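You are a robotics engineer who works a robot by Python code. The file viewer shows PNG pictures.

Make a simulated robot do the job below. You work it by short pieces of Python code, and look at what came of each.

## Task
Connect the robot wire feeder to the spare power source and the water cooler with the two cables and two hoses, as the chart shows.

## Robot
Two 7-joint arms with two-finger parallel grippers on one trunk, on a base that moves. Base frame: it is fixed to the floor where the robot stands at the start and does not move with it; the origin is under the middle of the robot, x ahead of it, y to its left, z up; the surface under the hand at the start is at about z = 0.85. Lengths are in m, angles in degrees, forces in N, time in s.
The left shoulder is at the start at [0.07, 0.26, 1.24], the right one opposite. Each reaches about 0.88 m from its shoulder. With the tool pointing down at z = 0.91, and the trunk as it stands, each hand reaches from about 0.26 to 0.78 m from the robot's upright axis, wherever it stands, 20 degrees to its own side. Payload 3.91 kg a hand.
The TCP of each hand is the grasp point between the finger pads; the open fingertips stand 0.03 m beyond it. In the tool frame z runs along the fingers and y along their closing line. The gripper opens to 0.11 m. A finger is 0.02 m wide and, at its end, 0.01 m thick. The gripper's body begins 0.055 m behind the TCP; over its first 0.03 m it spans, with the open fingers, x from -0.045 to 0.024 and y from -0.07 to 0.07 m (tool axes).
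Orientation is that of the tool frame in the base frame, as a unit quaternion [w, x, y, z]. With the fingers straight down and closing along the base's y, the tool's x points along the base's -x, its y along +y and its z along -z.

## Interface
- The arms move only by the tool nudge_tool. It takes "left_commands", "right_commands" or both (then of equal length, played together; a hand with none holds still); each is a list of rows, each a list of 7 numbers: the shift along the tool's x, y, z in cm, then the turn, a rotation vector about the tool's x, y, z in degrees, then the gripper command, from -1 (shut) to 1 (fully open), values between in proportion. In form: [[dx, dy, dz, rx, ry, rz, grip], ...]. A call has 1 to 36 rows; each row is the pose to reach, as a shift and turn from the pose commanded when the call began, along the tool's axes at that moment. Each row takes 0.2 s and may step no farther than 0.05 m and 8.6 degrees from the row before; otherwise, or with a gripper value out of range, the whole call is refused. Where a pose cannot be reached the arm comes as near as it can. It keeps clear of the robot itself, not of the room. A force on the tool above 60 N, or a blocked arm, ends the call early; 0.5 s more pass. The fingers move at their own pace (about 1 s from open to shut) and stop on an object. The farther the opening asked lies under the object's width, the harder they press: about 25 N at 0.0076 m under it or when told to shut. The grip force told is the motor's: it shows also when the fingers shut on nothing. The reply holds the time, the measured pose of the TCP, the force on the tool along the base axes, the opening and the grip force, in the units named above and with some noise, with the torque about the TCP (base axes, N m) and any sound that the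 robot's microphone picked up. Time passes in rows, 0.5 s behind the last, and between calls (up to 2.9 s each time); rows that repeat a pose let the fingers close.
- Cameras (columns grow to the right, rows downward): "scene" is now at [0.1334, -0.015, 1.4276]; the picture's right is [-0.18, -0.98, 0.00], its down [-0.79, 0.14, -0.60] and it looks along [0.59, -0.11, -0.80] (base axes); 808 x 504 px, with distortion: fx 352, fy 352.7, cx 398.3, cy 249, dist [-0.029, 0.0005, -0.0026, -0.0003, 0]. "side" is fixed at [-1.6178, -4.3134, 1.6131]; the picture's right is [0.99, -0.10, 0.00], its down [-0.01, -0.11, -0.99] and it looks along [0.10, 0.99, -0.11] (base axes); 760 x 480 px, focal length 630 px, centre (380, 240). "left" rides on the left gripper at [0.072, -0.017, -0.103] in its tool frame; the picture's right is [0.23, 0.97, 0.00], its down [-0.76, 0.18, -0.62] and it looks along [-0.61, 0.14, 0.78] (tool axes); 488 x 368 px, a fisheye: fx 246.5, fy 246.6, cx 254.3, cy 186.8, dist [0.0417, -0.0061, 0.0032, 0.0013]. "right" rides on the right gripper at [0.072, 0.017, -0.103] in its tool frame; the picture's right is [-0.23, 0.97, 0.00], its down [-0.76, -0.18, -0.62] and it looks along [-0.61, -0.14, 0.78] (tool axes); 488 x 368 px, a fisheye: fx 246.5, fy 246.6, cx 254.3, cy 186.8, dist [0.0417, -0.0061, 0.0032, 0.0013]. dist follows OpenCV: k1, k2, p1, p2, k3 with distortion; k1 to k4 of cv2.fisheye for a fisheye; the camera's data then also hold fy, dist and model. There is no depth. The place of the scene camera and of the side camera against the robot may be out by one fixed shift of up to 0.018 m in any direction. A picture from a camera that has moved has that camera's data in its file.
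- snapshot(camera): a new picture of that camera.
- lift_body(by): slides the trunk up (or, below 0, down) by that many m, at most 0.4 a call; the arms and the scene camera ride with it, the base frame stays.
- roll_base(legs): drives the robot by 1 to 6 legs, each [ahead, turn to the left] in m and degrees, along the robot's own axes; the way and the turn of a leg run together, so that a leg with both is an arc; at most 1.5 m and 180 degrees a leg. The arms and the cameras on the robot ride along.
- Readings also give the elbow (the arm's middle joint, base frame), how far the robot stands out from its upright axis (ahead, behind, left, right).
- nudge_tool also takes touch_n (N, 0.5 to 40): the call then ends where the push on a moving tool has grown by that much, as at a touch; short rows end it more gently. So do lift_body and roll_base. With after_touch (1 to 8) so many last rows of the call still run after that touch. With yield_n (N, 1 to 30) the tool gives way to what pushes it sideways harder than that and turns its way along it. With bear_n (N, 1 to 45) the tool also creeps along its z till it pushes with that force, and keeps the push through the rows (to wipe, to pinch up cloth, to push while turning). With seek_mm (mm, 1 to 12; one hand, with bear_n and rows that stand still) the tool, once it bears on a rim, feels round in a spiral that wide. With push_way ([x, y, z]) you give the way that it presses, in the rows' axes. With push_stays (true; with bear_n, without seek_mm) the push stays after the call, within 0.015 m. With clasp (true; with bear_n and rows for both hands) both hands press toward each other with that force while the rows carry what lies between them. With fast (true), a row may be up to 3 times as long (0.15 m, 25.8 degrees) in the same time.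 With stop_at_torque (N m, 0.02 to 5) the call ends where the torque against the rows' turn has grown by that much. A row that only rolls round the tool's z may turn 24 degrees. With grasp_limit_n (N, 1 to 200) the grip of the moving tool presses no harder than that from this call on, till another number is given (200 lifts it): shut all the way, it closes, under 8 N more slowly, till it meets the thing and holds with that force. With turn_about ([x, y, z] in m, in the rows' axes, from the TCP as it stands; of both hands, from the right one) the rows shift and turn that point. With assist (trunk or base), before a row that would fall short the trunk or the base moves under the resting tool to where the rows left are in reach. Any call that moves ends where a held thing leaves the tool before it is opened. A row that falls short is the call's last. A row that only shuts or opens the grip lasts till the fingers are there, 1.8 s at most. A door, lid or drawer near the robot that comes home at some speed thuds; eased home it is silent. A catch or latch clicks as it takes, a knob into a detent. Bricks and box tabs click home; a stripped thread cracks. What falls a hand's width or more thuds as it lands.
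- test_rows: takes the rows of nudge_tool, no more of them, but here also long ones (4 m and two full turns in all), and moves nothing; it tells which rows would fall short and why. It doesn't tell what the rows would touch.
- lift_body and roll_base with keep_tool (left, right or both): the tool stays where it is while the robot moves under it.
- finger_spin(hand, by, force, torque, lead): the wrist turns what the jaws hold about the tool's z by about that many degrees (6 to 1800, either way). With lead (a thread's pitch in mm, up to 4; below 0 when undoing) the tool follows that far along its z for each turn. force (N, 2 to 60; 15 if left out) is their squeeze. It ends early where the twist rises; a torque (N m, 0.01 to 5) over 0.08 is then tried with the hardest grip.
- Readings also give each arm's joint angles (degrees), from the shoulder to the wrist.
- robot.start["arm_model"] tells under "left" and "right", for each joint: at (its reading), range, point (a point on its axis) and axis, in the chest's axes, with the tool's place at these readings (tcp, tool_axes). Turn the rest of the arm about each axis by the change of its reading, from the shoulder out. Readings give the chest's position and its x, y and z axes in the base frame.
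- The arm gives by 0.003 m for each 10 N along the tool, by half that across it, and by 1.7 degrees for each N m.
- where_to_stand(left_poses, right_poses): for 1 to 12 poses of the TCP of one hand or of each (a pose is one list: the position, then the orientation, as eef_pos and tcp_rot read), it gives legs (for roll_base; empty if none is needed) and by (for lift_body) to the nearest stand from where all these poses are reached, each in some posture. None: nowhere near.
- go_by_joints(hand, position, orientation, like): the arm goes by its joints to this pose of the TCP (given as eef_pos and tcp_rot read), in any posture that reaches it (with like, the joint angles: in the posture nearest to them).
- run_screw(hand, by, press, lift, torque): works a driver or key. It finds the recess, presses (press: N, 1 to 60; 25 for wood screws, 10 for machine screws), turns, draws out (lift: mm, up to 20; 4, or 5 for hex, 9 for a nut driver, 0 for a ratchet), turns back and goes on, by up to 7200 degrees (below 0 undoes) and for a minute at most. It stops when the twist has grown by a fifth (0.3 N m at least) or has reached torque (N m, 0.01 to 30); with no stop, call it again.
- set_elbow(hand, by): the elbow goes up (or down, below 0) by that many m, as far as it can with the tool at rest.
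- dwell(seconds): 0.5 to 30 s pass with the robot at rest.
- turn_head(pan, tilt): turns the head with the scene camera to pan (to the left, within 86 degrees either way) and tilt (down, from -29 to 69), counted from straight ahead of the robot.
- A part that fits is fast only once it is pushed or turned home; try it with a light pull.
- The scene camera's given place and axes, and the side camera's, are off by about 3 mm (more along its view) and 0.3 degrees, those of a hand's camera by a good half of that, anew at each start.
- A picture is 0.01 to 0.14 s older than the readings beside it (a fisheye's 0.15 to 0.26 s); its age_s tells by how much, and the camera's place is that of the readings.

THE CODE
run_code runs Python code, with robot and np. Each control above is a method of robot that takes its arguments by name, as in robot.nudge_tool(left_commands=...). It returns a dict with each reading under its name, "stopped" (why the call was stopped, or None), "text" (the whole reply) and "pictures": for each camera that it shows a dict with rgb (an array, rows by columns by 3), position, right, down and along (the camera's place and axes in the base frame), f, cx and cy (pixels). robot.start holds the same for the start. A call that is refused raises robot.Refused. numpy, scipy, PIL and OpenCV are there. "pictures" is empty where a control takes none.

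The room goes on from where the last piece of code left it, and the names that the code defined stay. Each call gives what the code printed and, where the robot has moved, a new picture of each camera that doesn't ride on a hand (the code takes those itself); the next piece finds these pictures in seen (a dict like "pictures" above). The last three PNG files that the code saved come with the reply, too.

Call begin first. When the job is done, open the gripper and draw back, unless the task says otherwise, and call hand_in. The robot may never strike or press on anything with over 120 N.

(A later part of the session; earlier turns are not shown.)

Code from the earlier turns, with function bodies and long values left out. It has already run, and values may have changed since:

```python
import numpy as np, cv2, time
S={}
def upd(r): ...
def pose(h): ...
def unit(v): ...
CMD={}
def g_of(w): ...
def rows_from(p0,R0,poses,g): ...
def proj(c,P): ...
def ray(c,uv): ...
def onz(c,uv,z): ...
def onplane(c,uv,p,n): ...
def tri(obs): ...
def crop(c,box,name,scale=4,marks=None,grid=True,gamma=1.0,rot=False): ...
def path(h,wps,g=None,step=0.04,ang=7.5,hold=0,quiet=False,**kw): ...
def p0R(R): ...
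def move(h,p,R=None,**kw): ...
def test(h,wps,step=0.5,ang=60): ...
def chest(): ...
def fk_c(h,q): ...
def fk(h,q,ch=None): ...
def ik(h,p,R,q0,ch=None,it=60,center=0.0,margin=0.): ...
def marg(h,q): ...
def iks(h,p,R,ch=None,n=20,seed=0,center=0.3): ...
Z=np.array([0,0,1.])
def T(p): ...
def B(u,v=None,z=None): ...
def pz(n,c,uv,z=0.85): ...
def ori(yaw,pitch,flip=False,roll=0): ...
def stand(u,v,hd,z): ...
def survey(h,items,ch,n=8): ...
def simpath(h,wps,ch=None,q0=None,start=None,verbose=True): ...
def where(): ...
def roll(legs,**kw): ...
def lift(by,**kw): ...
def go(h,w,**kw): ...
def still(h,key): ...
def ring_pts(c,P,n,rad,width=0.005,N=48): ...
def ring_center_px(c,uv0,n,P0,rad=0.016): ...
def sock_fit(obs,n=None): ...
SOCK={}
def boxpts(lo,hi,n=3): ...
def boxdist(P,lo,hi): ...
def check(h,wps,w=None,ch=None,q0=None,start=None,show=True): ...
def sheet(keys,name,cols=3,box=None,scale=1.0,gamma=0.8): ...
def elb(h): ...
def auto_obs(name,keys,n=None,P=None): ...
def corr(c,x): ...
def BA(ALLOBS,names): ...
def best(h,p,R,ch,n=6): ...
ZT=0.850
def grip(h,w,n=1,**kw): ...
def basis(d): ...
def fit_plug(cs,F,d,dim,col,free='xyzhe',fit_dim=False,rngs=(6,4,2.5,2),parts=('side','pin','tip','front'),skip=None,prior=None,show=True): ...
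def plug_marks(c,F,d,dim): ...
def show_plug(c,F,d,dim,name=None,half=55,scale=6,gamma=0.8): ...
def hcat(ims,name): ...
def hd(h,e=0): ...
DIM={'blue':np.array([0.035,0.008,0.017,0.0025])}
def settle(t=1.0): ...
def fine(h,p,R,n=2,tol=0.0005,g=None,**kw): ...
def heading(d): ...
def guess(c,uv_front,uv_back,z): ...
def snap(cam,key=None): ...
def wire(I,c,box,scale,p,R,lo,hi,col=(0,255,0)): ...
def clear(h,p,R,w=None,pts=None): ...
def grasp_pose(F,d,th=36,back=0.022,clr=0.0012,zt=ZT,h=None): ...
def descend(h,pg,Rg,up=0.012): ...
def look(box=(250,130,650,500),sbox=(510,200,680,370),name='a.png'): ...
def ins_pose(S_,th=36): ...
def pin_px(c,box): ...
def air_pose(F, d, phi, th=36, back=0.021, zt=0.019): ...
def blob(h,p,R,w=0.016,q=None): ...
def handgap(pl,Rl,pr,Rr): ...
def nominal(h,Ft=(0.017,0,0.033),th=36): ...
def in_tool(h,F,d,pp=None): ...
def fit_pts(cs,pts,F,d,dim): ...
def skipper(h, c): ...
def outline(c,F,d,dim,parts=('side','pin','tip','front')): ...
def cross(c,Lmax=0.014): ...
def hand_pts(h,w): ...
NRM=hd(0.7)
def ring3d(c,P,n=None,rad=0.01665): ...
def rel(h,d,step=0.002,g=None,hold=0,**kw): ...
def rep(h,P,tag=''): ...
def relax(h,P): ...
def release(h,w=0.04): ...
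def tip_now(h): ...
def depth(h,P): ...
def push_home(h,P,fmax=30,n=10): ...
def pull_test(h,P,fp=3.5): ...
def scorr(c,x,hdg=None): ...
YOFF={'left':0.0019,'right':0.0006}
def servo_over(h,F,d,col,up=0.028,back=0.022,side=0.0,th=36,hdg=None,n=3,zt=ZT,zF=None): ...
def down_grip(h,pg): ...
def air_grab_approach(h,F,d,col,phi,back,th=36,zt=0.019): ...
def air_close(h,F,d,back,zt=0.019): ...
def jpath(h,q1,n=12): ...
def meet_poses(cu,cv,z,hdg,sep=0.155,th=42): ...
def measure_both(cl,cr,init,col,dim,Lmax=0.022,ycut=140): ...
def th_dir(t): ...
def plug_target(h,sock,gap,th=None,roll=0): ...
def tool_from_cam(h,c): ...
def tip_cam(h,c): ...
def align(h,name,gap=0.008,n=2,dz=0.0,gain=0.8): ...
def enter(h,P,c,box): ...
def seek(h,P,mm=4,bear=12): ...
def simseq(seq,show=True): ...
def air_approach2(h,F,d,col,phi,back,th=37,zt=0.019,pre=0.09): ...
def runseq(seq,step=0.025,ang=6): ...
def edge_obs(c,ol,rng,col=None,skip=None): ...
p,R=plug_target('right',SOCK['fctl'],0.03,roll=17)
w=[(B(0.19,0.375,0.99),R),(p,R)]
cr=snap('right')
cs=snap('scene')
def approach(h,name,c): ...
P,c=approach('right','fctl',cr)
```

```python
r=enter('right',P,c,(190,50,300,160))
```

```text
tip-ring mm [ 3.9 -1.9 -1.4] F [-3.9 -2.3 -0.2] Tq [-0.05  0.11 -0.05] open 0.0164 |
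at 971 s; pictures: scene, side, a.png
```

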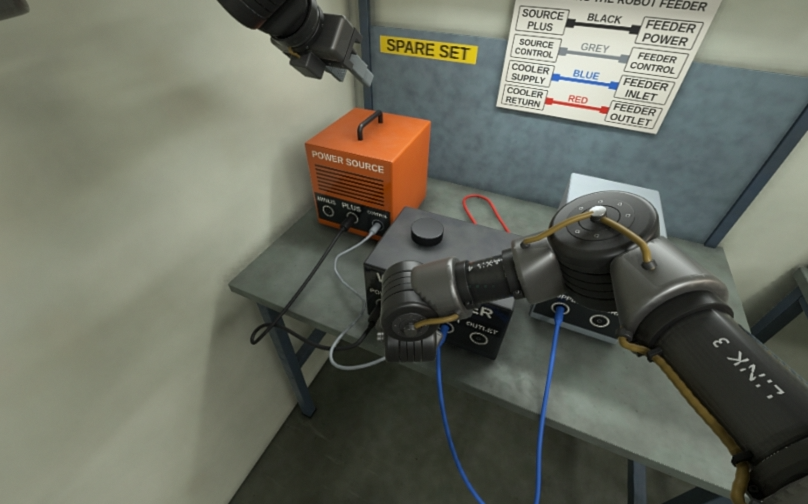

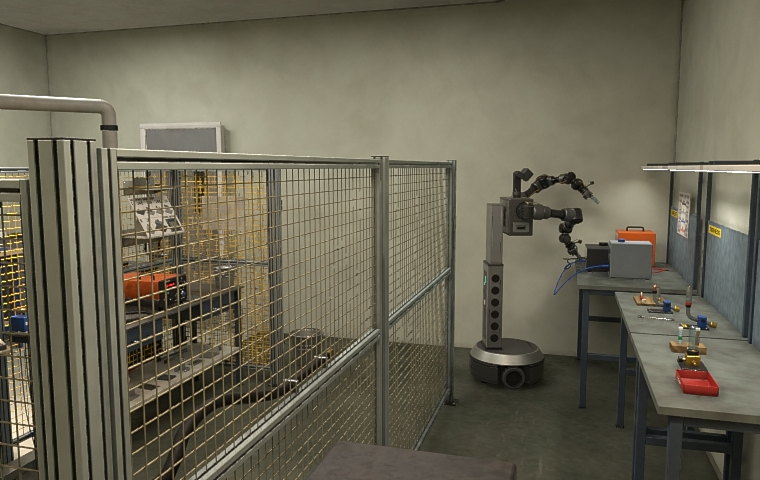

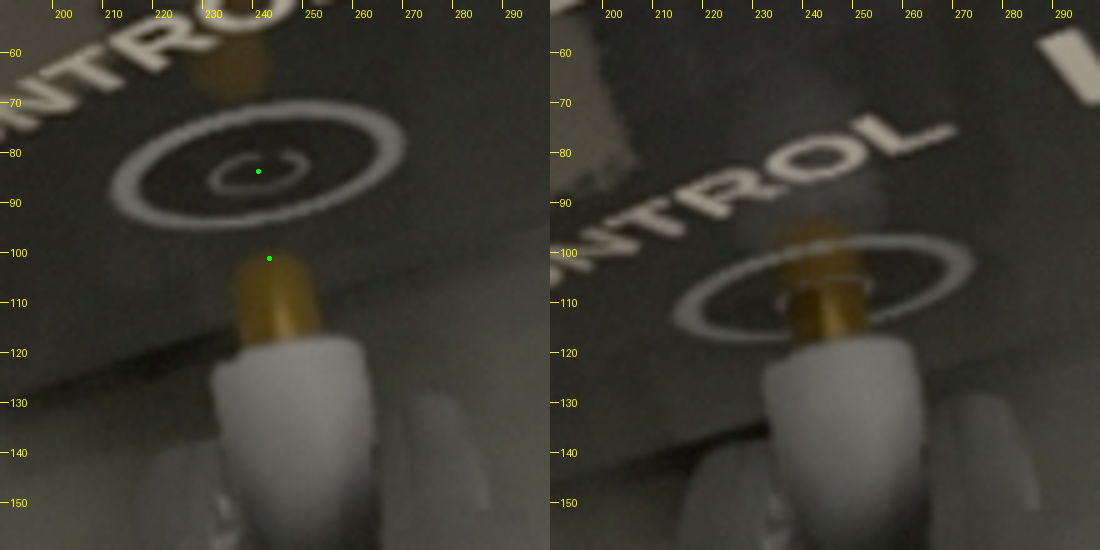

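```python
ok=push_home('right',P,fmax=30); print(ok)
c=snap('right'); crop(c,(190,60,300,170),'a.png',6,gamma=0.7)
```

```text
tip-ring mm [ 6.1 -1.  -0.9] F [-5.2 -2.5 -1.8] Tq [-0.06  0.19 -0.05] open 0.0164 | 
 tip-ring mm [ 6.6 -1.1 -0.6] F [-8.2 -2.3  0. ] Tq [-0.04  0.15 -0.07] open 0.0164 | 
 tip-ring mm [10.9  0.2  0.1] F [-8.3 -3.4 -0.7] Tq [-0.05  0.14 -0.07] open 0.0164 | 
 tip-ring mm [12.9 -0.1 -0.6] F [-11.9  -4.6  -0.2] Tq [-0.08  0.25 -0.08] open 0.0164 | heard: snap
home tip-ring mm [12.9 -0.4 -0.7] F [-17.6  -3.9  -0.3] Tq [-0.07  0.37 -0.05] open 0.0164 | 
True
at 977 s; pictures: scene, side, a.png
```

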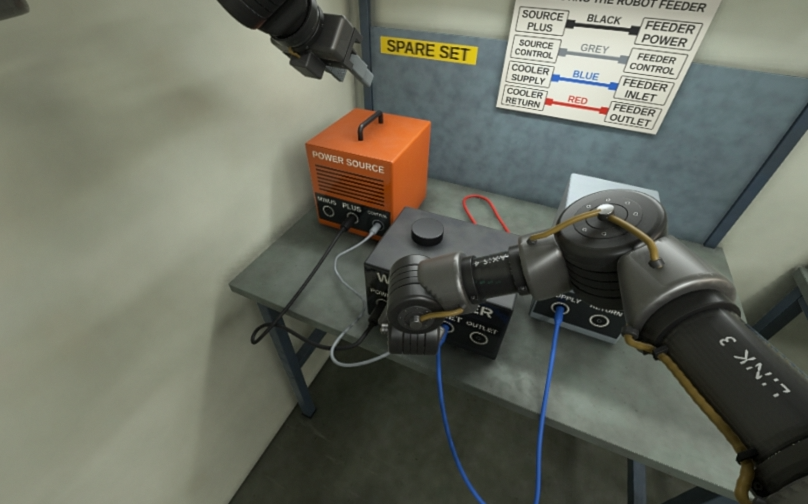

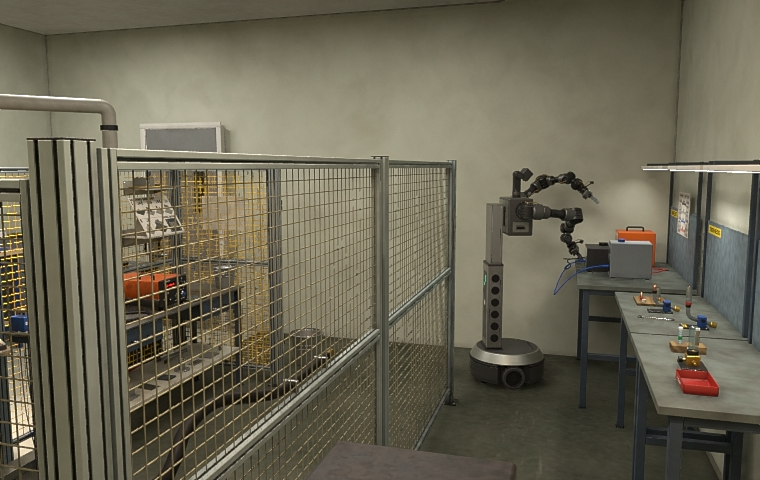

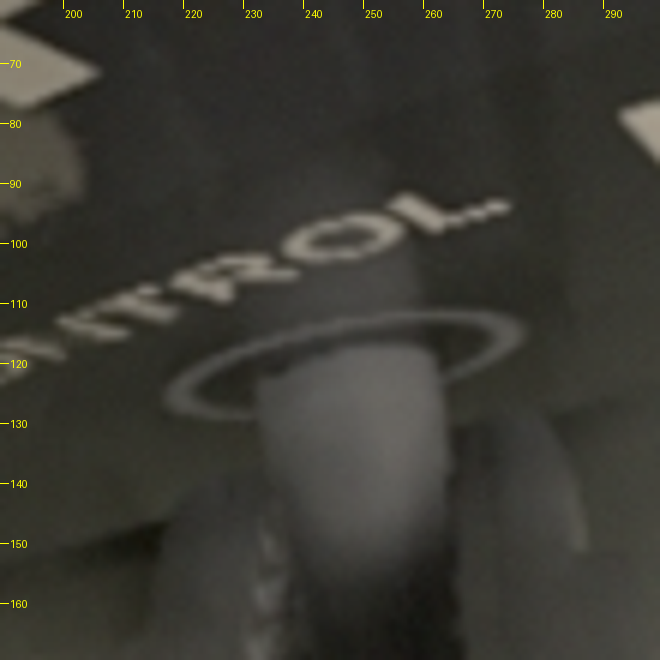

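```python
c1=pull_test('right',P,fp=3.0)
c=snap('right'); hcat([crop(x,(190,60,300,170),None,5,gamma=0.7) for x in (c1,c)],'a.png')
```

```text
pull tip-ring mm [12.8 -0.3 -0.4] F [ 4.9 -1.7 -3. ] Tq [-0.06  0.01 -0.05] open 0.0164 | 
relaxed tip-ring mm [12.9 -0.4 -0.4] F [-2.6 -2.5 -0.5] Tq [-0.08  0.06 -0.08] open 0.0164 |
at 988 s; pictures: scene, side, a.png
```

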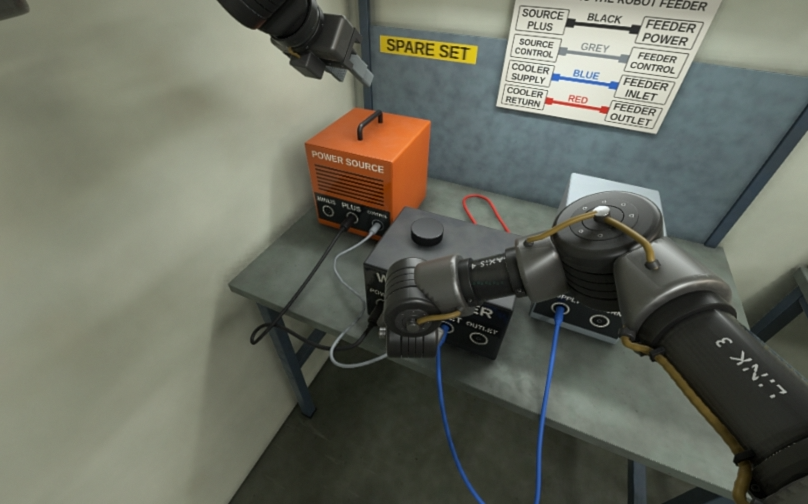

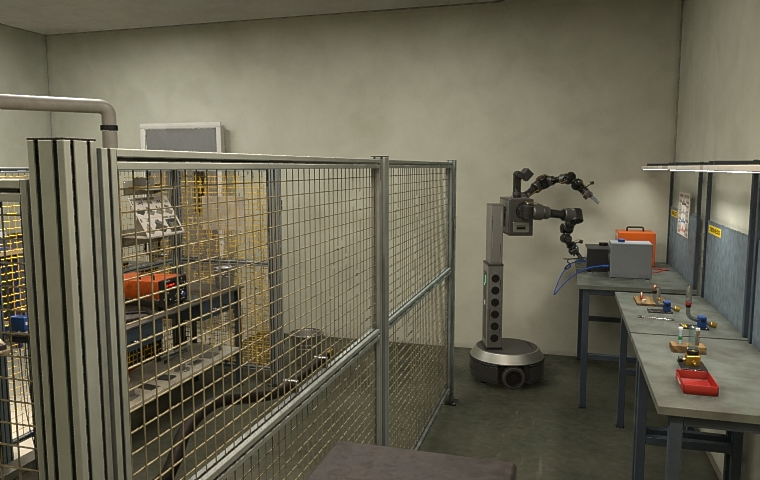

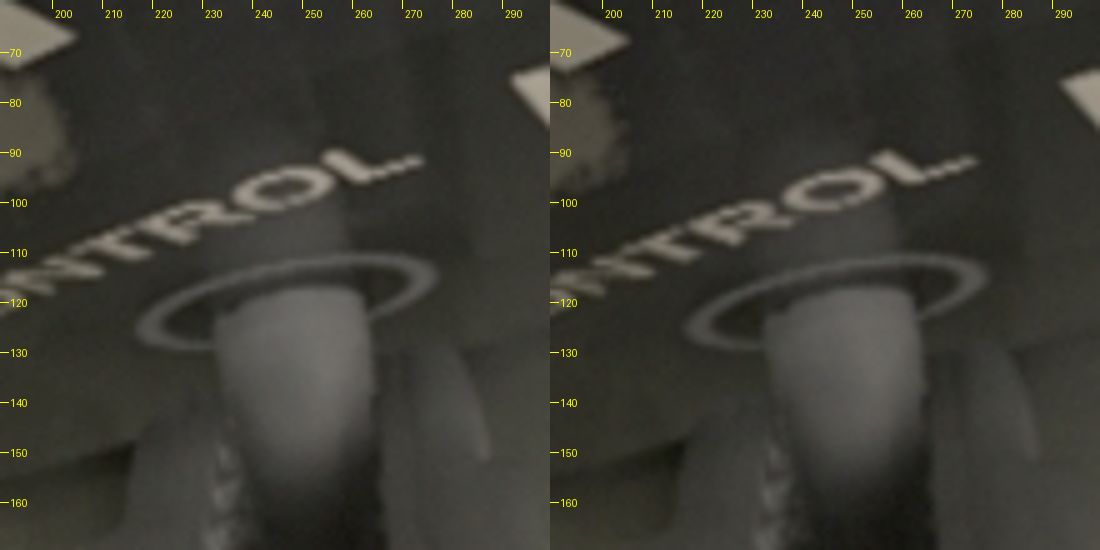

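```python
release('right',0.04)
c=snap('right')
R=pose('right')[1]
w=[(B(0.205,0.365,1.04),R),(B(0.24,0.25,1.20),ori(35,40)),(B(0.30,0.10,1.28),ori(45,40))]
simseq([('right',a,b) for a,b in w]); check('right',w)
go('right',w[:1],step=0.012,touch_n=8); go('right',w[1:],step=0.025,ang=6); elb('right')
cs=snap('scene')
hcat([crop(c,(120,0,380,220),None,2.9,gamma=0.7),crop(cs,(220,100,680,450),None,1.82,gamma=0.8)],'a.png')
```

```text
t=988.9 stopped=None
  right p=[0.3798, 0.2573, 0.9346] q=[-0.081, 0.915, -0.215, 0.332] F=[0.2, -0.1, -0.2] T=[0.02, -0.04, -0.01] open=0.0404 gf=0.0 j=[86.2, -8.1, -118.1, 88.1, -63.0, -42.8, 28.1]
  >> right joints allow a turn about the tool's z of: [340.0, -220.0]
opening 0.0404 gf 0.1
None
right [0.2  0.36 1.04] [ 104.  -13. -117.  108.  -75.  -32.   55.] marg 9 err 0.000 gap 0.243 dist 0.42 elbow [0.18 0.16 1.38] (0.058, 'finger', 'feeder')
right [0.24 0.25 1.2 ] [ 125.   17. -109.  130.  -65.  -20.    4.] marg 12 err 0.000 gap 0.234 dist 0.38 elbow [ 0.19 -0.04  1.51] (0.151, 'finger', 'feeder')
right [0.3  0.1  1.28] [127.  52. -99. 127. -66.   0. -39.] marg 12 err 0.000 gap 0.259 dist 0.45 elbow [ 0.15 -0.25  1.46] (0.191, 'finger', 'cooler')
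clearance [(0.036, 'finger/feeder'), (0.075, 'body/feeder'), (0.102, 'cam/feeder'), (0.105, 'wrist/feeder')] q [ 128.   52. -100.  127.  -65.    0.  -39.]
t=995.2 stopped=None
  right p=[0.3237, 0.267, 1.0386] q=[-0.082, 0.915, -0.214, 0.333] F=[-0.9, 0.0, -1.1] T=[-0.01, 0.01, 0.03] open=0.0404 gf=0.0 j=[105.5, -14.2, -117.9, 107.9, -73.4, -31.1, 55.5]
  >> right joints allow a turn about the tool's z of: [120.0, -130.0]
t=999.1 stopped=None
  right p=[0.3144, -0.0163, 1.2793] q=[-0.072, 0.918, 0.193, 0.339] F=[0.1, 1.1, -0.3] T=[0.01, -0.01, -0.02] open=0.0404 gf=0.1 j=[131.5, 51.7, -106.2, 127.7, -60.6, -0.4, -38.6]
  >> right joints allow a turn about the tool's z of: [210.0, -130.0]
right j [131.5, 51.7, -106.2, 127.7, -60.6, -0.4, -38.6] elbow [ 0.143 -0.257  1.469] left extent v 0.683
at 999 s; pictures: scene, side, a.png
```

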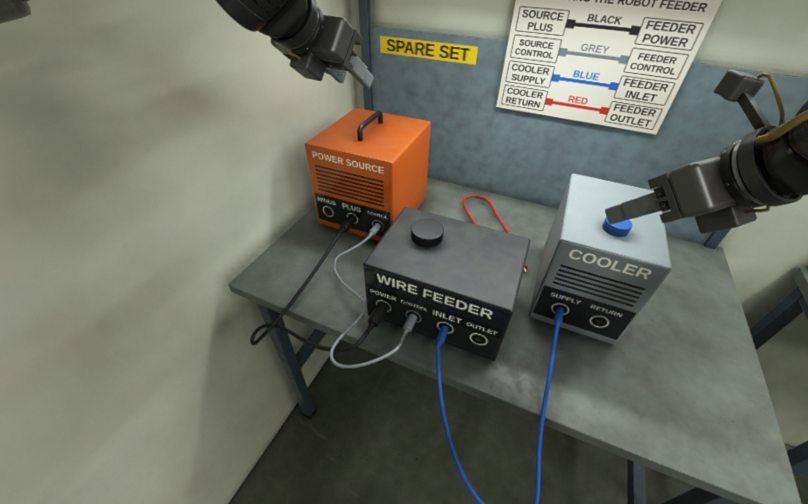

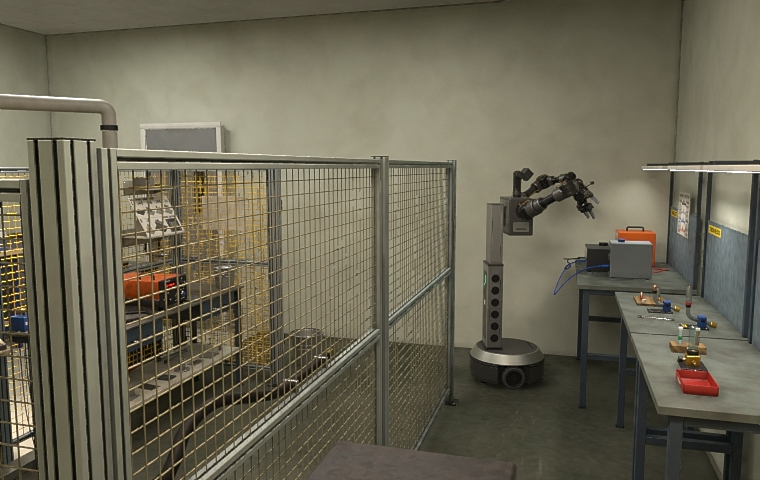

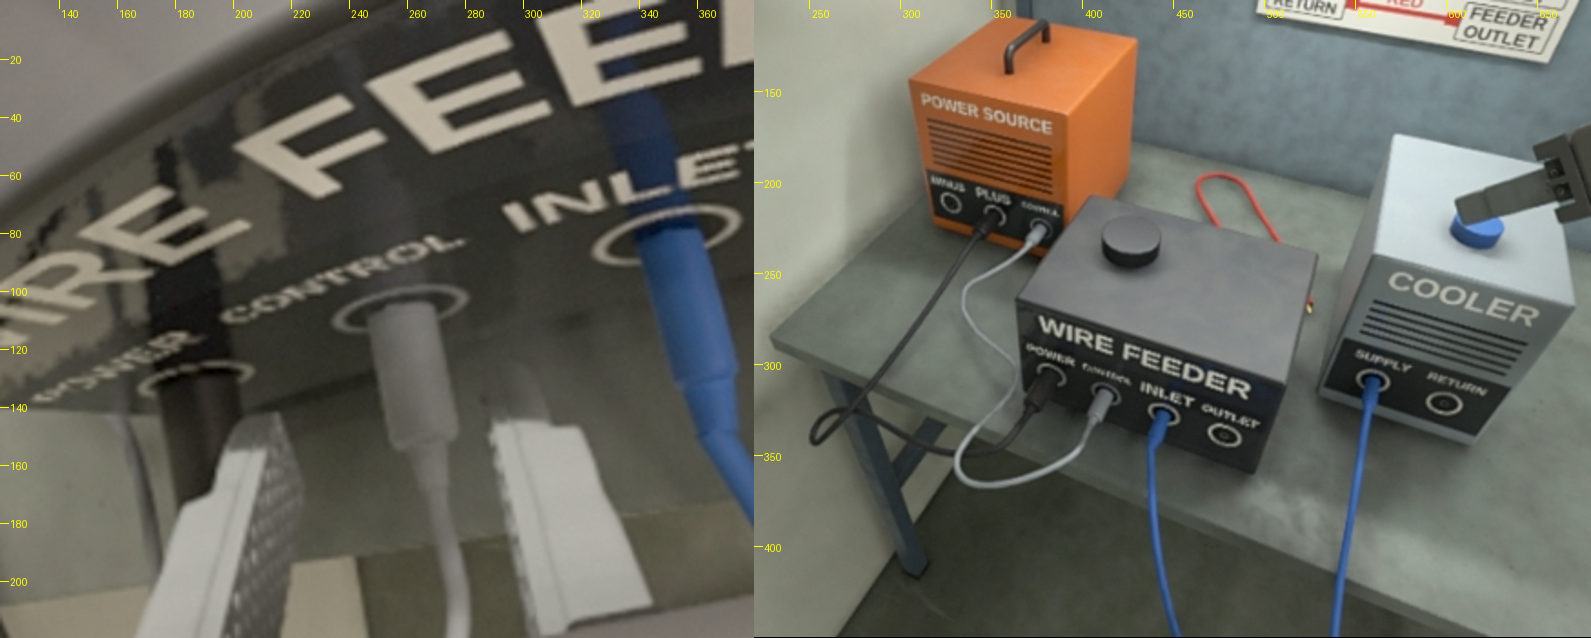

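```python
roll([[0,-18.5]]); lift(0.05)
print(T(pose('left')[0]),T(pose('right')[0]))
seq=[('left',B(0.30,0.36,1.42),ori(-20,35)),('right',B(0.24,-0.10,1.38),ori(25,35))]
simseq(seq); runseq(seq); elb('left')
roll([[0.28,0]],touch_n=15)
settle(0.5)
cs,sd=look(box=(250,130,650,500),sbox=(490,150,680,370))
```

```text
t=1001.2 stopped=None
  left p=[0.5311, 0.1369, 1.3591] q=[0.17, 0.833, -0.362, 0.382] F=[-0.3, -0.3, -0.1] T=[0.02, -0.05, 0.02] open=0.0424 gf=0.1 j=[124.8, 28.6, -105.7, 85.3, -52.9, 1.0, -50.0]
  right p=[0.1971, -0.1598, 1.2785] q=[-0.015, 0.937, 0.041, 0.346] F=[-0.5, 1.3, -0.4] T=[0.0, 0.0, 0.02] open=0.0404 gf=0.1 j=[131.4, 51.7, -106.2, 127.6, -60.7, -0.4, -38.5]
stand [-0.2653  0.1868 -2.3   ] chest z 1.3078
t=1002.4 stopped=None
  left p=[0.5324, 0.1379, 1.4078] q=[0.169, 0.834, -0.361, 0.382] F=[-0.7, 0.3, 0.2] T=[0.01, 0.01, 0.02] open=0.0424 gf=0.1 j=[125.1, 28.5, -105.8, 85.0, -53.0, 1.4, -50.1]
  right p=[0.1979, -0.1611, 1.327] q=[-0.016, 0.938, 0.041, 0.345] F=[0.5, 0.0, -0.4] T=[0.01, 0.06, -0.02] open=0.0404 gf=0.1 j=[131.7, 51.6, -106.1, 127.5, -60.8, 0.0, -38.5]
chest z 1.3545
[0.4448 0.3234 1.4078] [ 0.2432 -0.0774  1.327 ]
left [0.3  0.36 1.42] [ 138.   34. -104.  107.  -71.   13.  -30.] marg 13 err 0.000 gap 0.344 dist 0.45 elbow [0.05 0.62 1.6 ] (0.205, 'upper', 'wall')
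right [ 0.24 -0.1   1.38] [ 136.   50. -102.  119.  -71.   13.  -42.] marg 13 err 0.000 gap 0.349 dist 0.47 elbow [-0.03 -0.36  1.54] (0.324, 'finger', 'cooler')
left None 0.0424 [138.4, 33.7, -104.4, 106.9, -70.9, 12.7, -30.2] [0.3, -0.2, -0.7]
right None 0.0404 [137.8, 50.1, -104.6, 118.7, -68.6, 13.5, -42.4] [-0.2, 0.1, 0.0]
left j [138.5, 33.7, -104.4, 107.0, -71.0, 12.8, -30.3] elbow [0.047 0.618 1.598] left extent v 0.704
t=1011.3 stopped=None
  left p=[0.669, 0.109, 1.4226] q=[0.104, 0.892, -0.34, 0.28] F=[0.7, -0.7, 0.2] T=[-0.03, 0.01, 0.02] open=0.0424 gf=0.1 j=[138.5, 33.7, -104.4, 106.9, -71.0, 12.8, -30.3]
  right p=[0.4414, -0.2986, 1.3804] q=[-0.01, 0.954, 0.027, 0.299] F=[0.1, 0.4, 1.0] T=[0.02, 0.0, 0.0] open=0.0404 gf=0.0 j=[137.8, 50.1, -104.7, 118.8, -68.6, 13.4, -42.3]
stand [ 0.0127  0.1756 -2.5   ] chest z 1.3583
at 1012 s; pictures: scene, side, a.png
```

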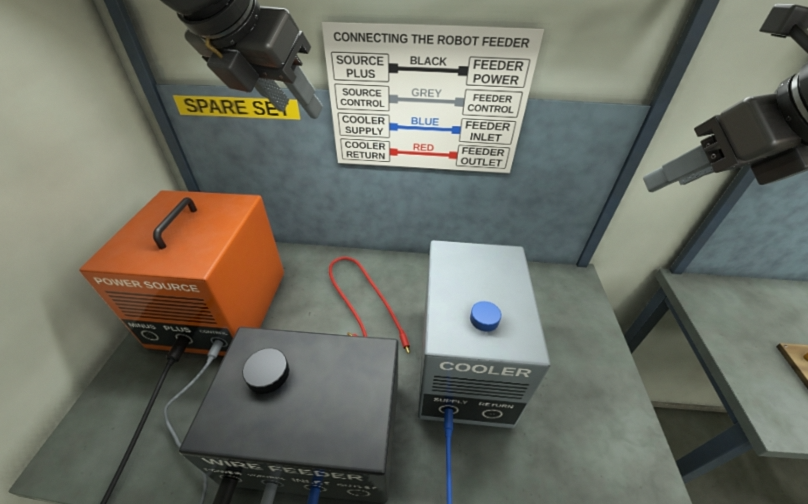

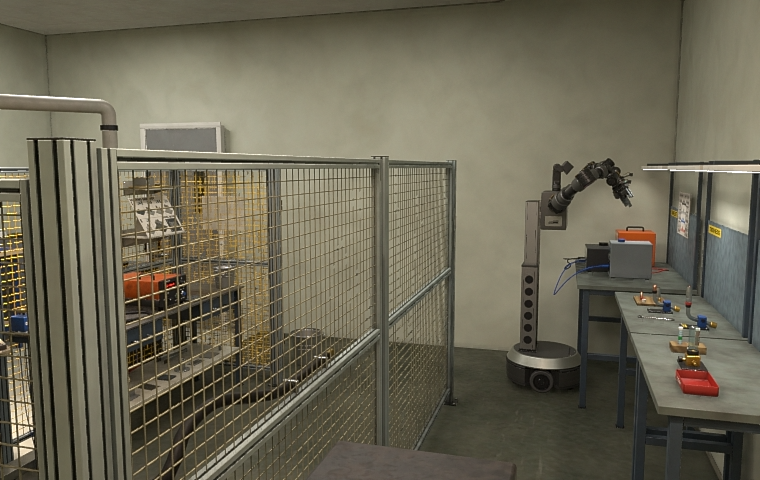

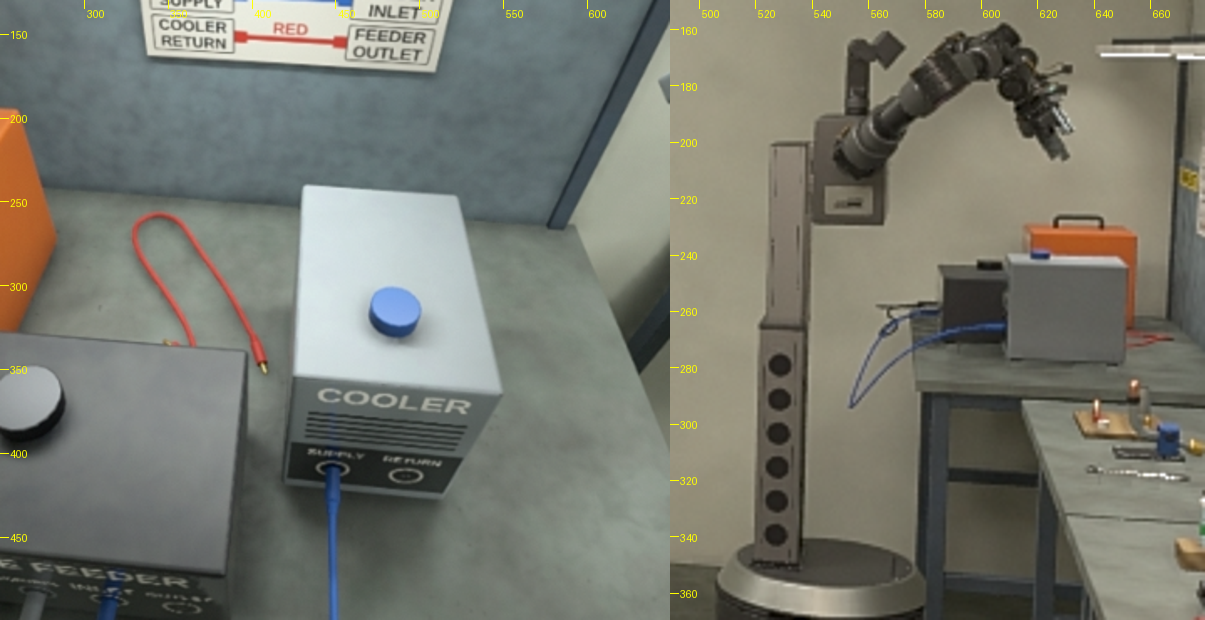

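```python
w=[(B(0.60,0.34,1.20),ori(-5,12))]
simpath('left',w); check('left',w)
go('left',w,step=0.025,ang=6); settle(1); elb('left')
cl=snap('left')
crop(cl,(100,0,400,250),'a.png',3.6,gamma=0.8)
```

```text
[0.6  0.34 1.2 ] [ 118.   24. -115.  100.  -68.   11.  -18.] minmarg 14 err [0.    0.002] elbow [0.42 0.54 1.51]
clearance [(0.115, 'cam/lamp'), (0.166, 'fore/lamp'), (0.168, 'finger/feeder'), (0.168, 'wrist/lamp')] q [ 118.   24. -116.  100.  -68.   11.  -18.]
t=1014.0 stopped=None
  left p=[0.6851, 0.0956, 1.1988] q=[0.021, 0.968, -0.228, 0.102] F=[0.2, 0.0, -0.3] T=[-0.01, 0.0, 0.0] open=0.0424 gf=0.1 j=[116.6, 23.9, -114.0, 99.0, -70.1, 10.5, -18.3]
  >> left joints allow a turn about the tool's z of: [160.0, -190.0]
left j [116.6, 23.9, -113.9, 99.2, -70.1, 10.4, -18.2] elbow [0.426 0.542 1.506] left extent v 0.638
at 1015 s; pictures: scene, side, a.png
```

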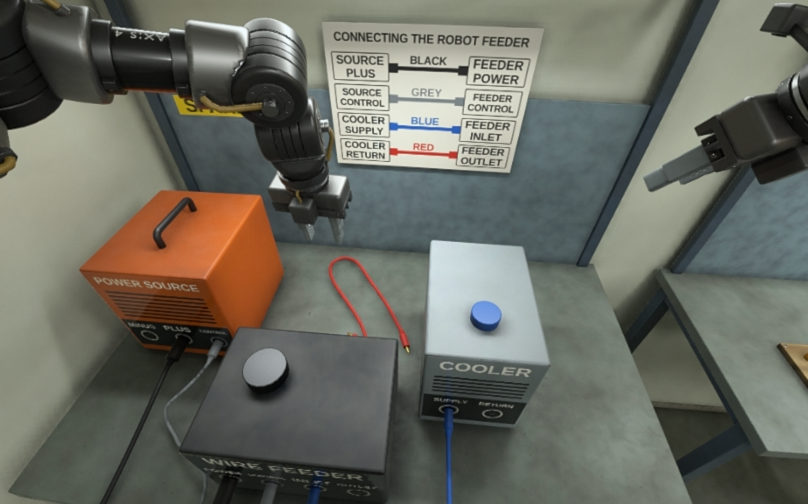

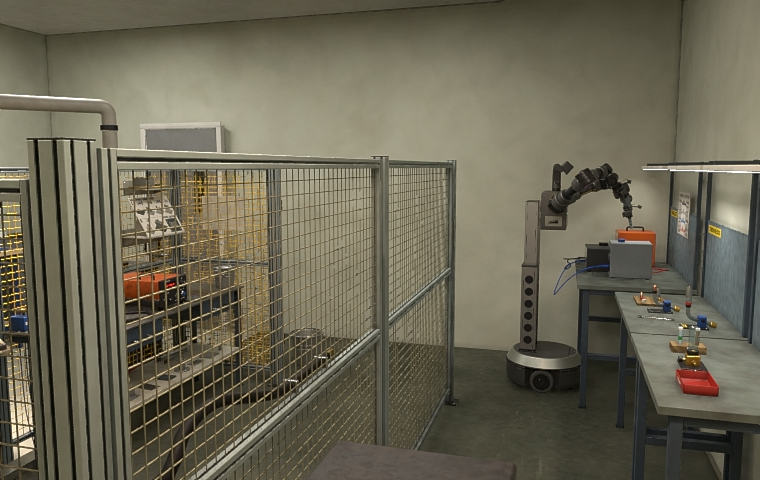

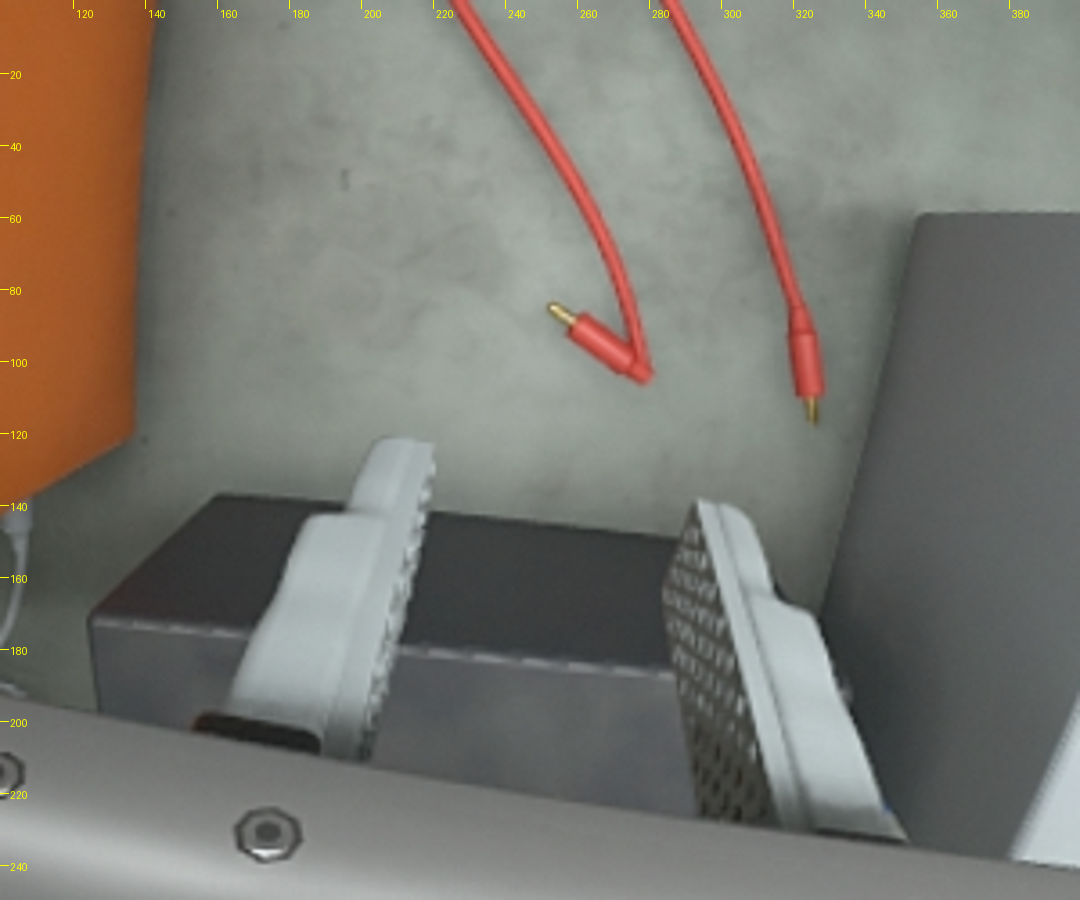

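```python
DIM['red']=list(DIM['blue'])
def hose_pts(c,rows,xr,z):
    lab=cv2.cvtColor(c['rgb'].astype(np.float32)/255,cv2.COLOR_RGB2LAB)[...,1]; out=[]
    for y in rows:
        a=np.clip(lab[y,xr[0]:xr[1]]-15,0,None)
        if a.sum()>10: out.append(onz(c,((np.arange(*xr)@a)/a.sum(),y),z))
    return np.array(out)
H=hose_pts(cl,range(2,72,8),(215,278),ZT+0.004); print(np.array([T(x) for x in H]).round(3))
print('Ra',T(onz(cl,(259,90),0.858)),T(onz(cl,(278,104),0.858)),'Rb',T(onz(cl,(324.5,109),0.858)))
Pp=H[3]; dd=unit(H[1]-H[5]); hh=heading(dd); print(T(Pp),hh)
for th in (10,20,30):
    R=ori(hh,th); t=np.radians(th)
    p=Pp-hd(hh)*0.022*np.sin(t); p[2]=ZT+0.03*np.cos(t)+0.011*np.sin(t)+0.001
    print(th); w=[(p+Z*0.12,R),(p,R)]
    for ch in (None,stand(*where(),1.28)): simpath('left',w,ch=ch)
    print(clear('left',p,R,0.035)[:4])
```

```text
[[0.768 0.392 0.854]
 [0.754 0.381 0.854]
 [0.74  0.37  0.854]
 [0.727 0.359 0.854]
 [0.714 0.348 0.854]
 [0.701 0.337 0.854]
 [0.687 0.327 0.854]
 [0.674 0.317 0.854]
 [0.661 0.308 0.854]]
Ra [0.6153 0.3165 0.858 ] [0.5947 0.2779 0.858 ] Rb [0.6006 0.1876 0.858 ]
[0.727 0.359 0.854] 39.59231317049597
10
   [0.724 0.357 1.002] [  87.    4. -116.   35.  -69.   10.  -12.] minmarg 15 err [0.    0.007] elbow [0.47 0.41 1.32]
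   [0.724 0.357 0.882] [  76.   -4. -147.   25.  -44.   29.    6.] minmarg 0 err [0.007 0.869] elbow [0.45 0.37 1.24]
   [0.724 0.357 1.002] [  96.    5. -120.   43.  -72.   15.   -8.] minmarg 12 err [0.    0.007] elbow [0.47 0.42 1.3 ]
   [0.724 0.357 0.882] [  81.   -2. -123.   23.  -65.   16.  -14.] minmarg 13 err [0.    0.024] elbow [0.46 0.38 1.21]
[(0.001, 'finger', 'table'), (0.081, 'body', 'table'), (0.106, 'wrist', 'table'), (0.119, 'cam', 'source')]
20
   [0.721 0.354 1.003] [  87.    7. -112.   49.  -69.   -8.   -3.] minmarg 14 err [0.    0.003] elbow [0.47 0.43 1.33]
   [0.721 0.354 0.883] [  70.   -4. -105.   15.  -59.  -10.  -25.] minmarg 13 err [0.    0.016] elbow [0.44 0.36 1.22]
   [0.721 0.354 1.003] [  97.    7. -117.   55.  -73.    0.    1.] minmarg 11 err [0.    0.004] elbow [0.47 0.44 1.31]
   [0.721 0.354 0.883] [  81.    5. -110.   40.  -67.  -10.   -9.] minmarg 13 err [0.    0.003] elbow [0.47 0.42 1.21]
[(0.001, 'finger', 'table'), (0.068, 'body', 'table'), (0.101, 'wrist', 'table'), (0.104, 'wrist', 'cooler')]
30
   [0.719 0.352 1.002] [  87.    7. -113.   56.  -71.  -20.    4.] minmarg 13 err [0.    0.003] elbow [0.47 0.43 1.32]
   [0.719 0.352 0.882] [  70.    3. -102.   34.  -58.  -30.  -17.] minmarg 16 err [0.    0.002] elbow [0.45 0.4  1.22]
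   [0.719 0.352 1.002] [  97.    7. -118.   63.  -74.  -12.    9.] minmarg 10 err [0.    0.004] elbow [0.47 0.43 1.31]
   [0.719 0.352 0.882] [  80.    5. -109.   49.  -67.  -24.   -2.] minmarg 12 err [0.    0.002] elbow [0.47 0.42 1.21]
[(0.001, 'finger', 'table'), (0.053, 'body', 'table'), (0.078, 'wrist', 'feeder'), (0.082, 'wrist', 'cooler')]
at 1015 s; pictures: none, as the robot has not moved
```

```python
lift(-0.075)
Pp=H[5]; hh=heading(unit(H[3]-H[7])); th=22; t=np.radians(th); R=ori(hh,th)
pg=Pp-hd(hh)*0.022*np.sin(t)-R[:,1]*YOFF['left']; pg[2]=ZT+0.03*np.cos(t)+0.011*np.sin(t)+0.001
w=[(pg+Z*0.16,R),(pg+Z*0.035,R)]
simpath('left',w); check('left',w,w=0.036)
go('left',w[:1],step=0.02,ang=6,g=g_of(0.036),quiet=True); go('left',w[1:],step=0.012,touch_n=6); settle(0.8)
cl=snap('left'); p,R_=pose('left')
cen=[pg+R[:,1]*YOFF['left']+hd(hh)*(0.022*np.sin(t)+s)-Z*(pg[2]-0.854) for s in(-0.02,0,0.02,0.04)]
crop(cl,(130,10,380,230),'a.png',3.6,gamma=0.8,marks=proj(cl,cen))
```

```text
t=1016.5 stopped=None
  left p=[0.6833, 0.0973, 1.1256] q=[0.021, 0.968, -0.229, 0.102] F=[-0.9, -0.1, 0.1] T=[-0.02, 0.03, 0.0] open=0.0424 gf=0.0 j=[116.4, 23.9, -113.9, 99.1, -70.0, 10.2, -18.2]
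  right p=[0.4422, -0.2965, 1.3065] q=[-0.009, 0.954, 0.027, 0.3] F=[0.7, 0.3, -0.3] T=[0.0, 0.02, 0.01] open=0.0404 gf=0.1 j=[137.7, 50.0, -104.7, 118.9, -68.5, 13.2, -42.2]
chest z 1.2833
   [0.693 0.333 1.043] [ 104.    8. -120.   70.  -73.    1.   12.] minmarg 11 err [0.    0.004] elbow [0.47 0.44 1.36]
   [0.693 0.333 0.918] [  87.    7. -114.   59.  -70.  -12.    6.] minmarg 12 err [0.    0.003] elbow [0.47 0.43 1.25]
clearance [(0.036, 'finger/table'), (0.078, 'fore/cooler'), (0.08, 'wrist/cooler'), (0.081, 'fore/feeder')] q [  88.    7. -116.   60.  -68.  -11.    7.]
t=1024.8 stopped=None
  left p=[0.7688, 0.056, 0.9149] q=[-0.028, 0.971, 0.144, 0.189] F=[-0.3, -0.2, 0.9] T=[-0.01, 0.0, 0.02] open=0.0364 gf=0.0 j=[89.8, 5.5, -123.1, 60.7, -64.0, -6.3, 10.0]
  >> left joints allow a turn about the tool's z of: [190.0, -180.0]
at 1026 s; pictures: scene, side, a.png
```

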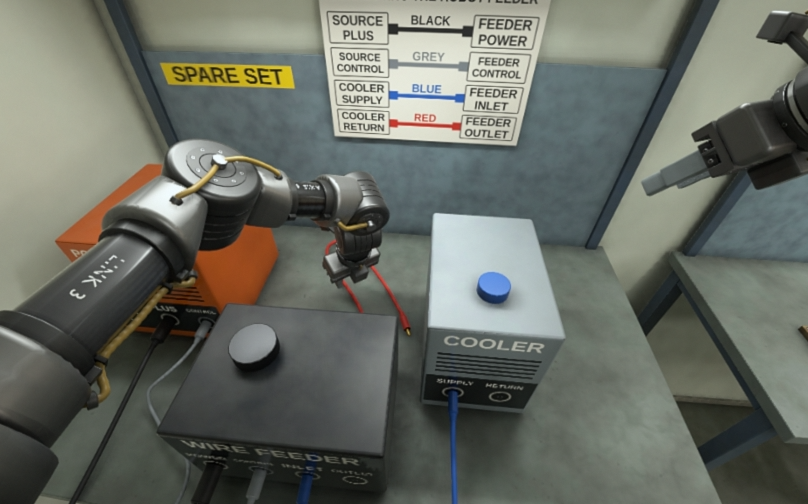

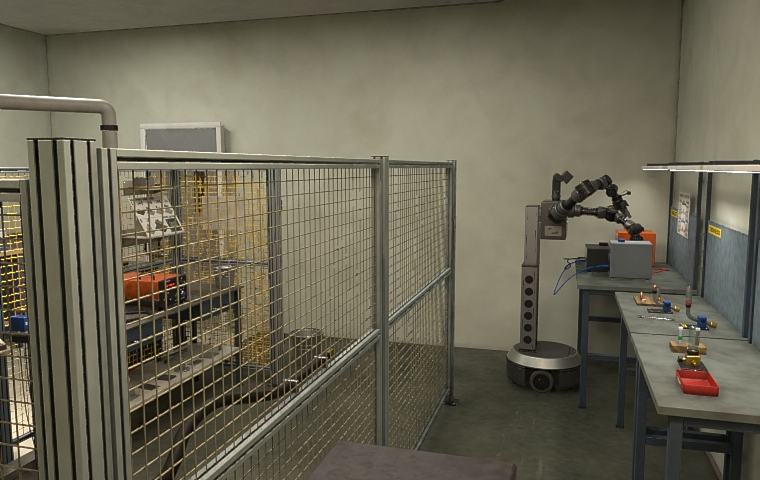

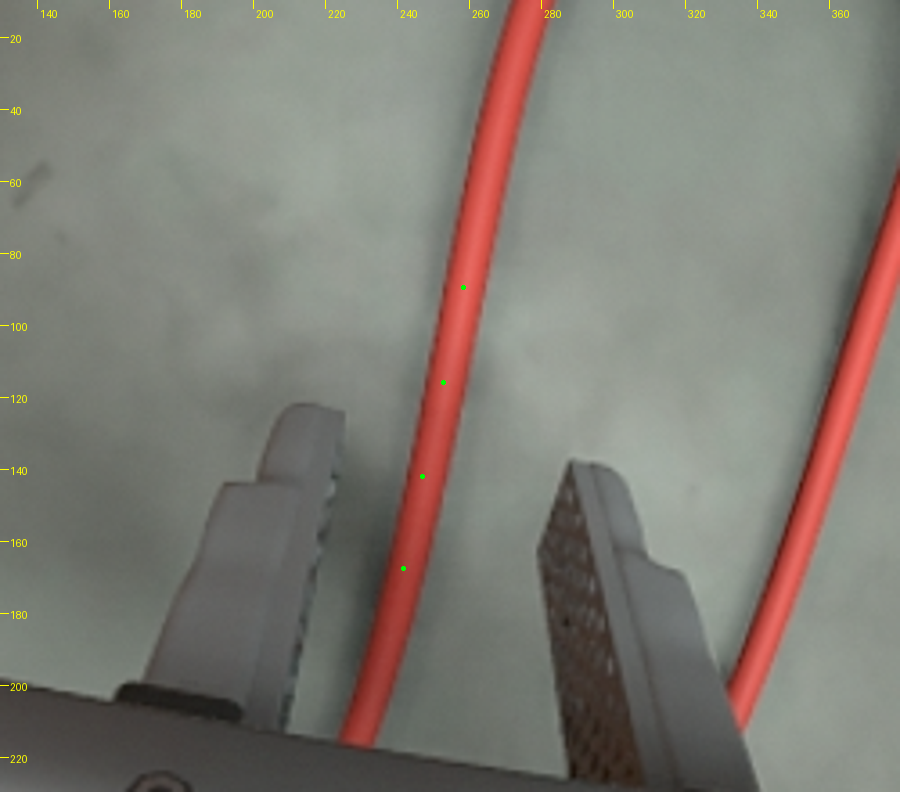

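```python
ok=down_grip('left',pg); print(ok)
if pose('left')[0][2]-pg[2]>0.0012:
    rel('left',Z*(pg[2]-pose('left')[0][2]),step=0.001,hold=2,touch_n=4); print((T(pose('left')[0]-pg)*1000).round(1),S['left_wrist_force'])
grip('left',0); settle(0.5)
c1=snap('left')
rel('left',Z*0.05,step=0.006,touch_n=8); settle(0.5); print(S['left_opening'],S['left_wrist_force'])
c2=snap('left')
hcat([crop(x,(130,10,380,230),None,2.8,gamma=0.8) for x in(c1,c2)],'a.png')
```

```text
None err [ 0.3 -1.3 -0. ] [-0.5, -0.5, -0.4]
True
t=1029.7 stopped=None
  left p=[0.7675, 0.0548, 0.8854] q=[-0.028, 0.97, 0.148, 0.189] F=[0.0, 0.4, 0.4] T=[0.0, 0.01, -0.01] open=0.0072 gf=25.0 j=[86.1, 4.0, -124.1, 56.2, -61.8, -6.8, 8.8]
  >> left joints allow a turn about the tool's z of: [190.0, -360.0]
0.0072 [0.7, 0.0, -0.3]
at 1033 s; pictures: scene, side, a.png
```

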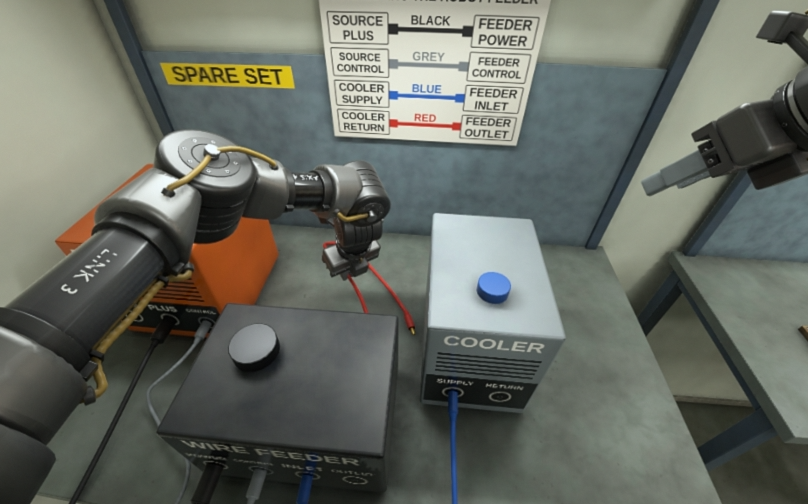

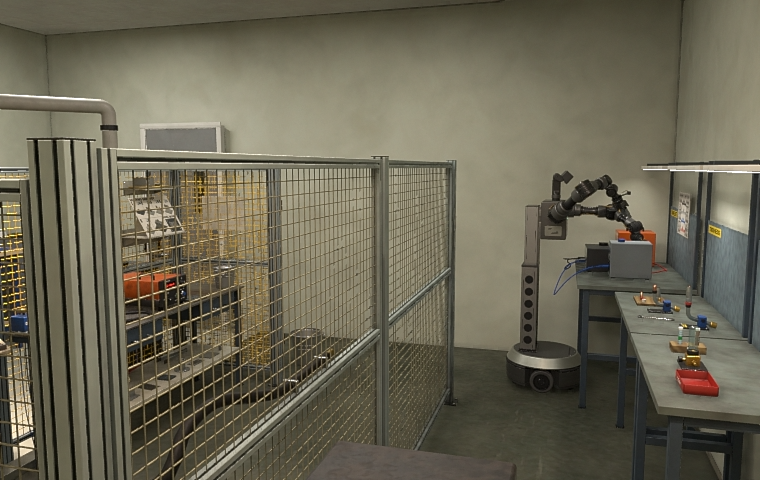

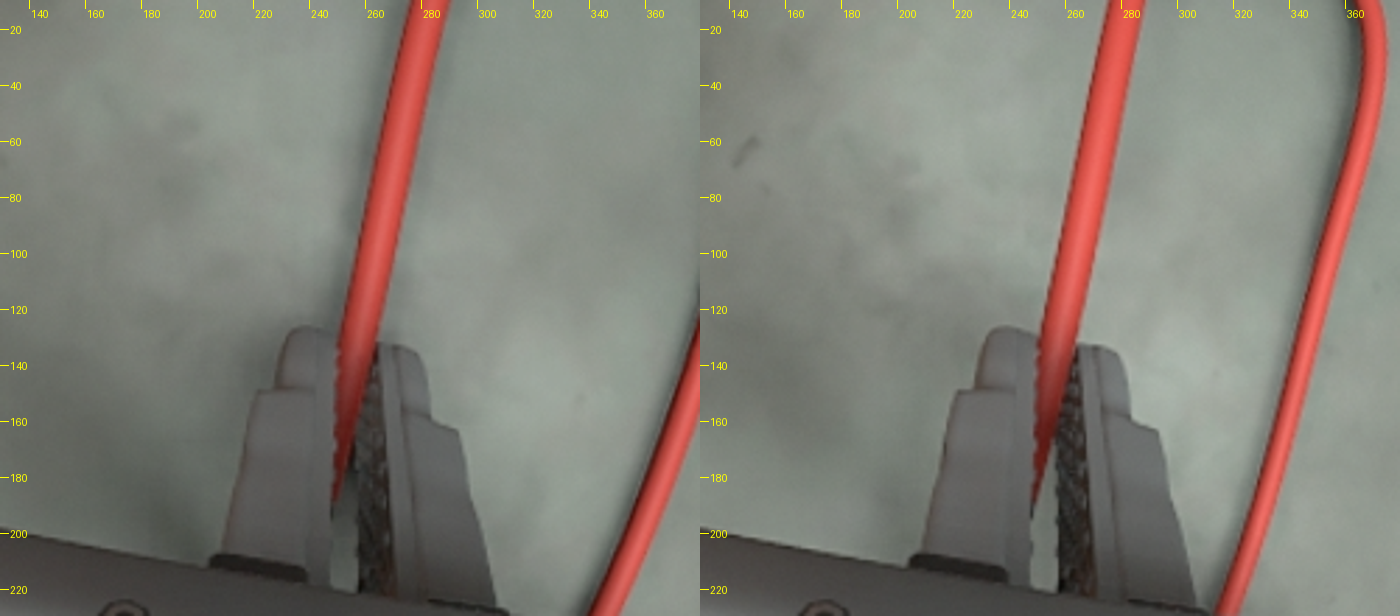

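```python
CMD.clear()
w=[(B(0.69,0.37,1.05),ori(35,22)),(B(0.67,0.39,1.22),ori(25,28))]
simpath('left',w); check('left',w)
go('left',w,step=0.012,ang=4,touch_n=8)
lift(0.135,touch_n=8); settle(1.5); elb('left')
cs,sd=look(box=(200,60,650,480),sbox=(510,130,700,320))
```

```text
[0.69 0.37 1.05] [ 104.   15. -117.   75.  -74.   -3.    7.] minmarg 10 err [0.    0.003] elbow [0.46 0.49 1.36]
   [0.67 0.39 1.22] [ 126.   19. -121.   88.  -74.    6.    2.] minmarg 10 err [0.    0.003] elbow [0.41 0.51 1.49]
clearance [(0.076, 'finger/table'), (0.085, 'body/feeder'), (0.091, 'fore/cooler'), (0.093, 'wrist/cooler')] q [ 126.   19. -120.   88.  -75.    6.    2.]
t=1045.3 stopped=None
  left p=[0.7676, 0.1198, 1.2206] q=[-0.007, 0.97, 0.029, 0.242] F=[0.9, 0.0, -0.7] T=[0.01, 0.02, -0.02] open=0.0073 gf=25.2 j=[126.5, 19.2, -122.1, 88.8, -73.5, 6.6, 2.2]
  >> left joints allow a turn about the tool's z of: [180.0, -170.0]
t=1054.3 stopped=None
  left p=[0.7663, 0.1179, 1.3548] q=[-0.006, 0.97, 0.028, 0.242] F=[0.1, 0.0, -1.5] T=[0.01, 0.02, 0.01] open=0.0073 gf=25.0 j=[127.0, 18.8, -123.0, 88.6, -72.7, 7.3, 2.3]
  right p=[0.4405, -0.2981, 1.4413] q=[-0.009, 0.954, 0.027, 0.3] F=[0.2, 1.1, -0.7] T=[-0.02, 0.0, 0.02] open=0.0404 gf=0.0 j=[137.4, 50.3, -104.6, 119.3, -68.5, 12.9, -42.2]
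chest z 1.4197
left j [127.0, 18.8, -123.0, 88.7, -72.7, 7.2, 2.3] elbow [0.403 0.516 1.629] left extent v 0.613
at 1056 s; pictures: scene, side, a.png
```

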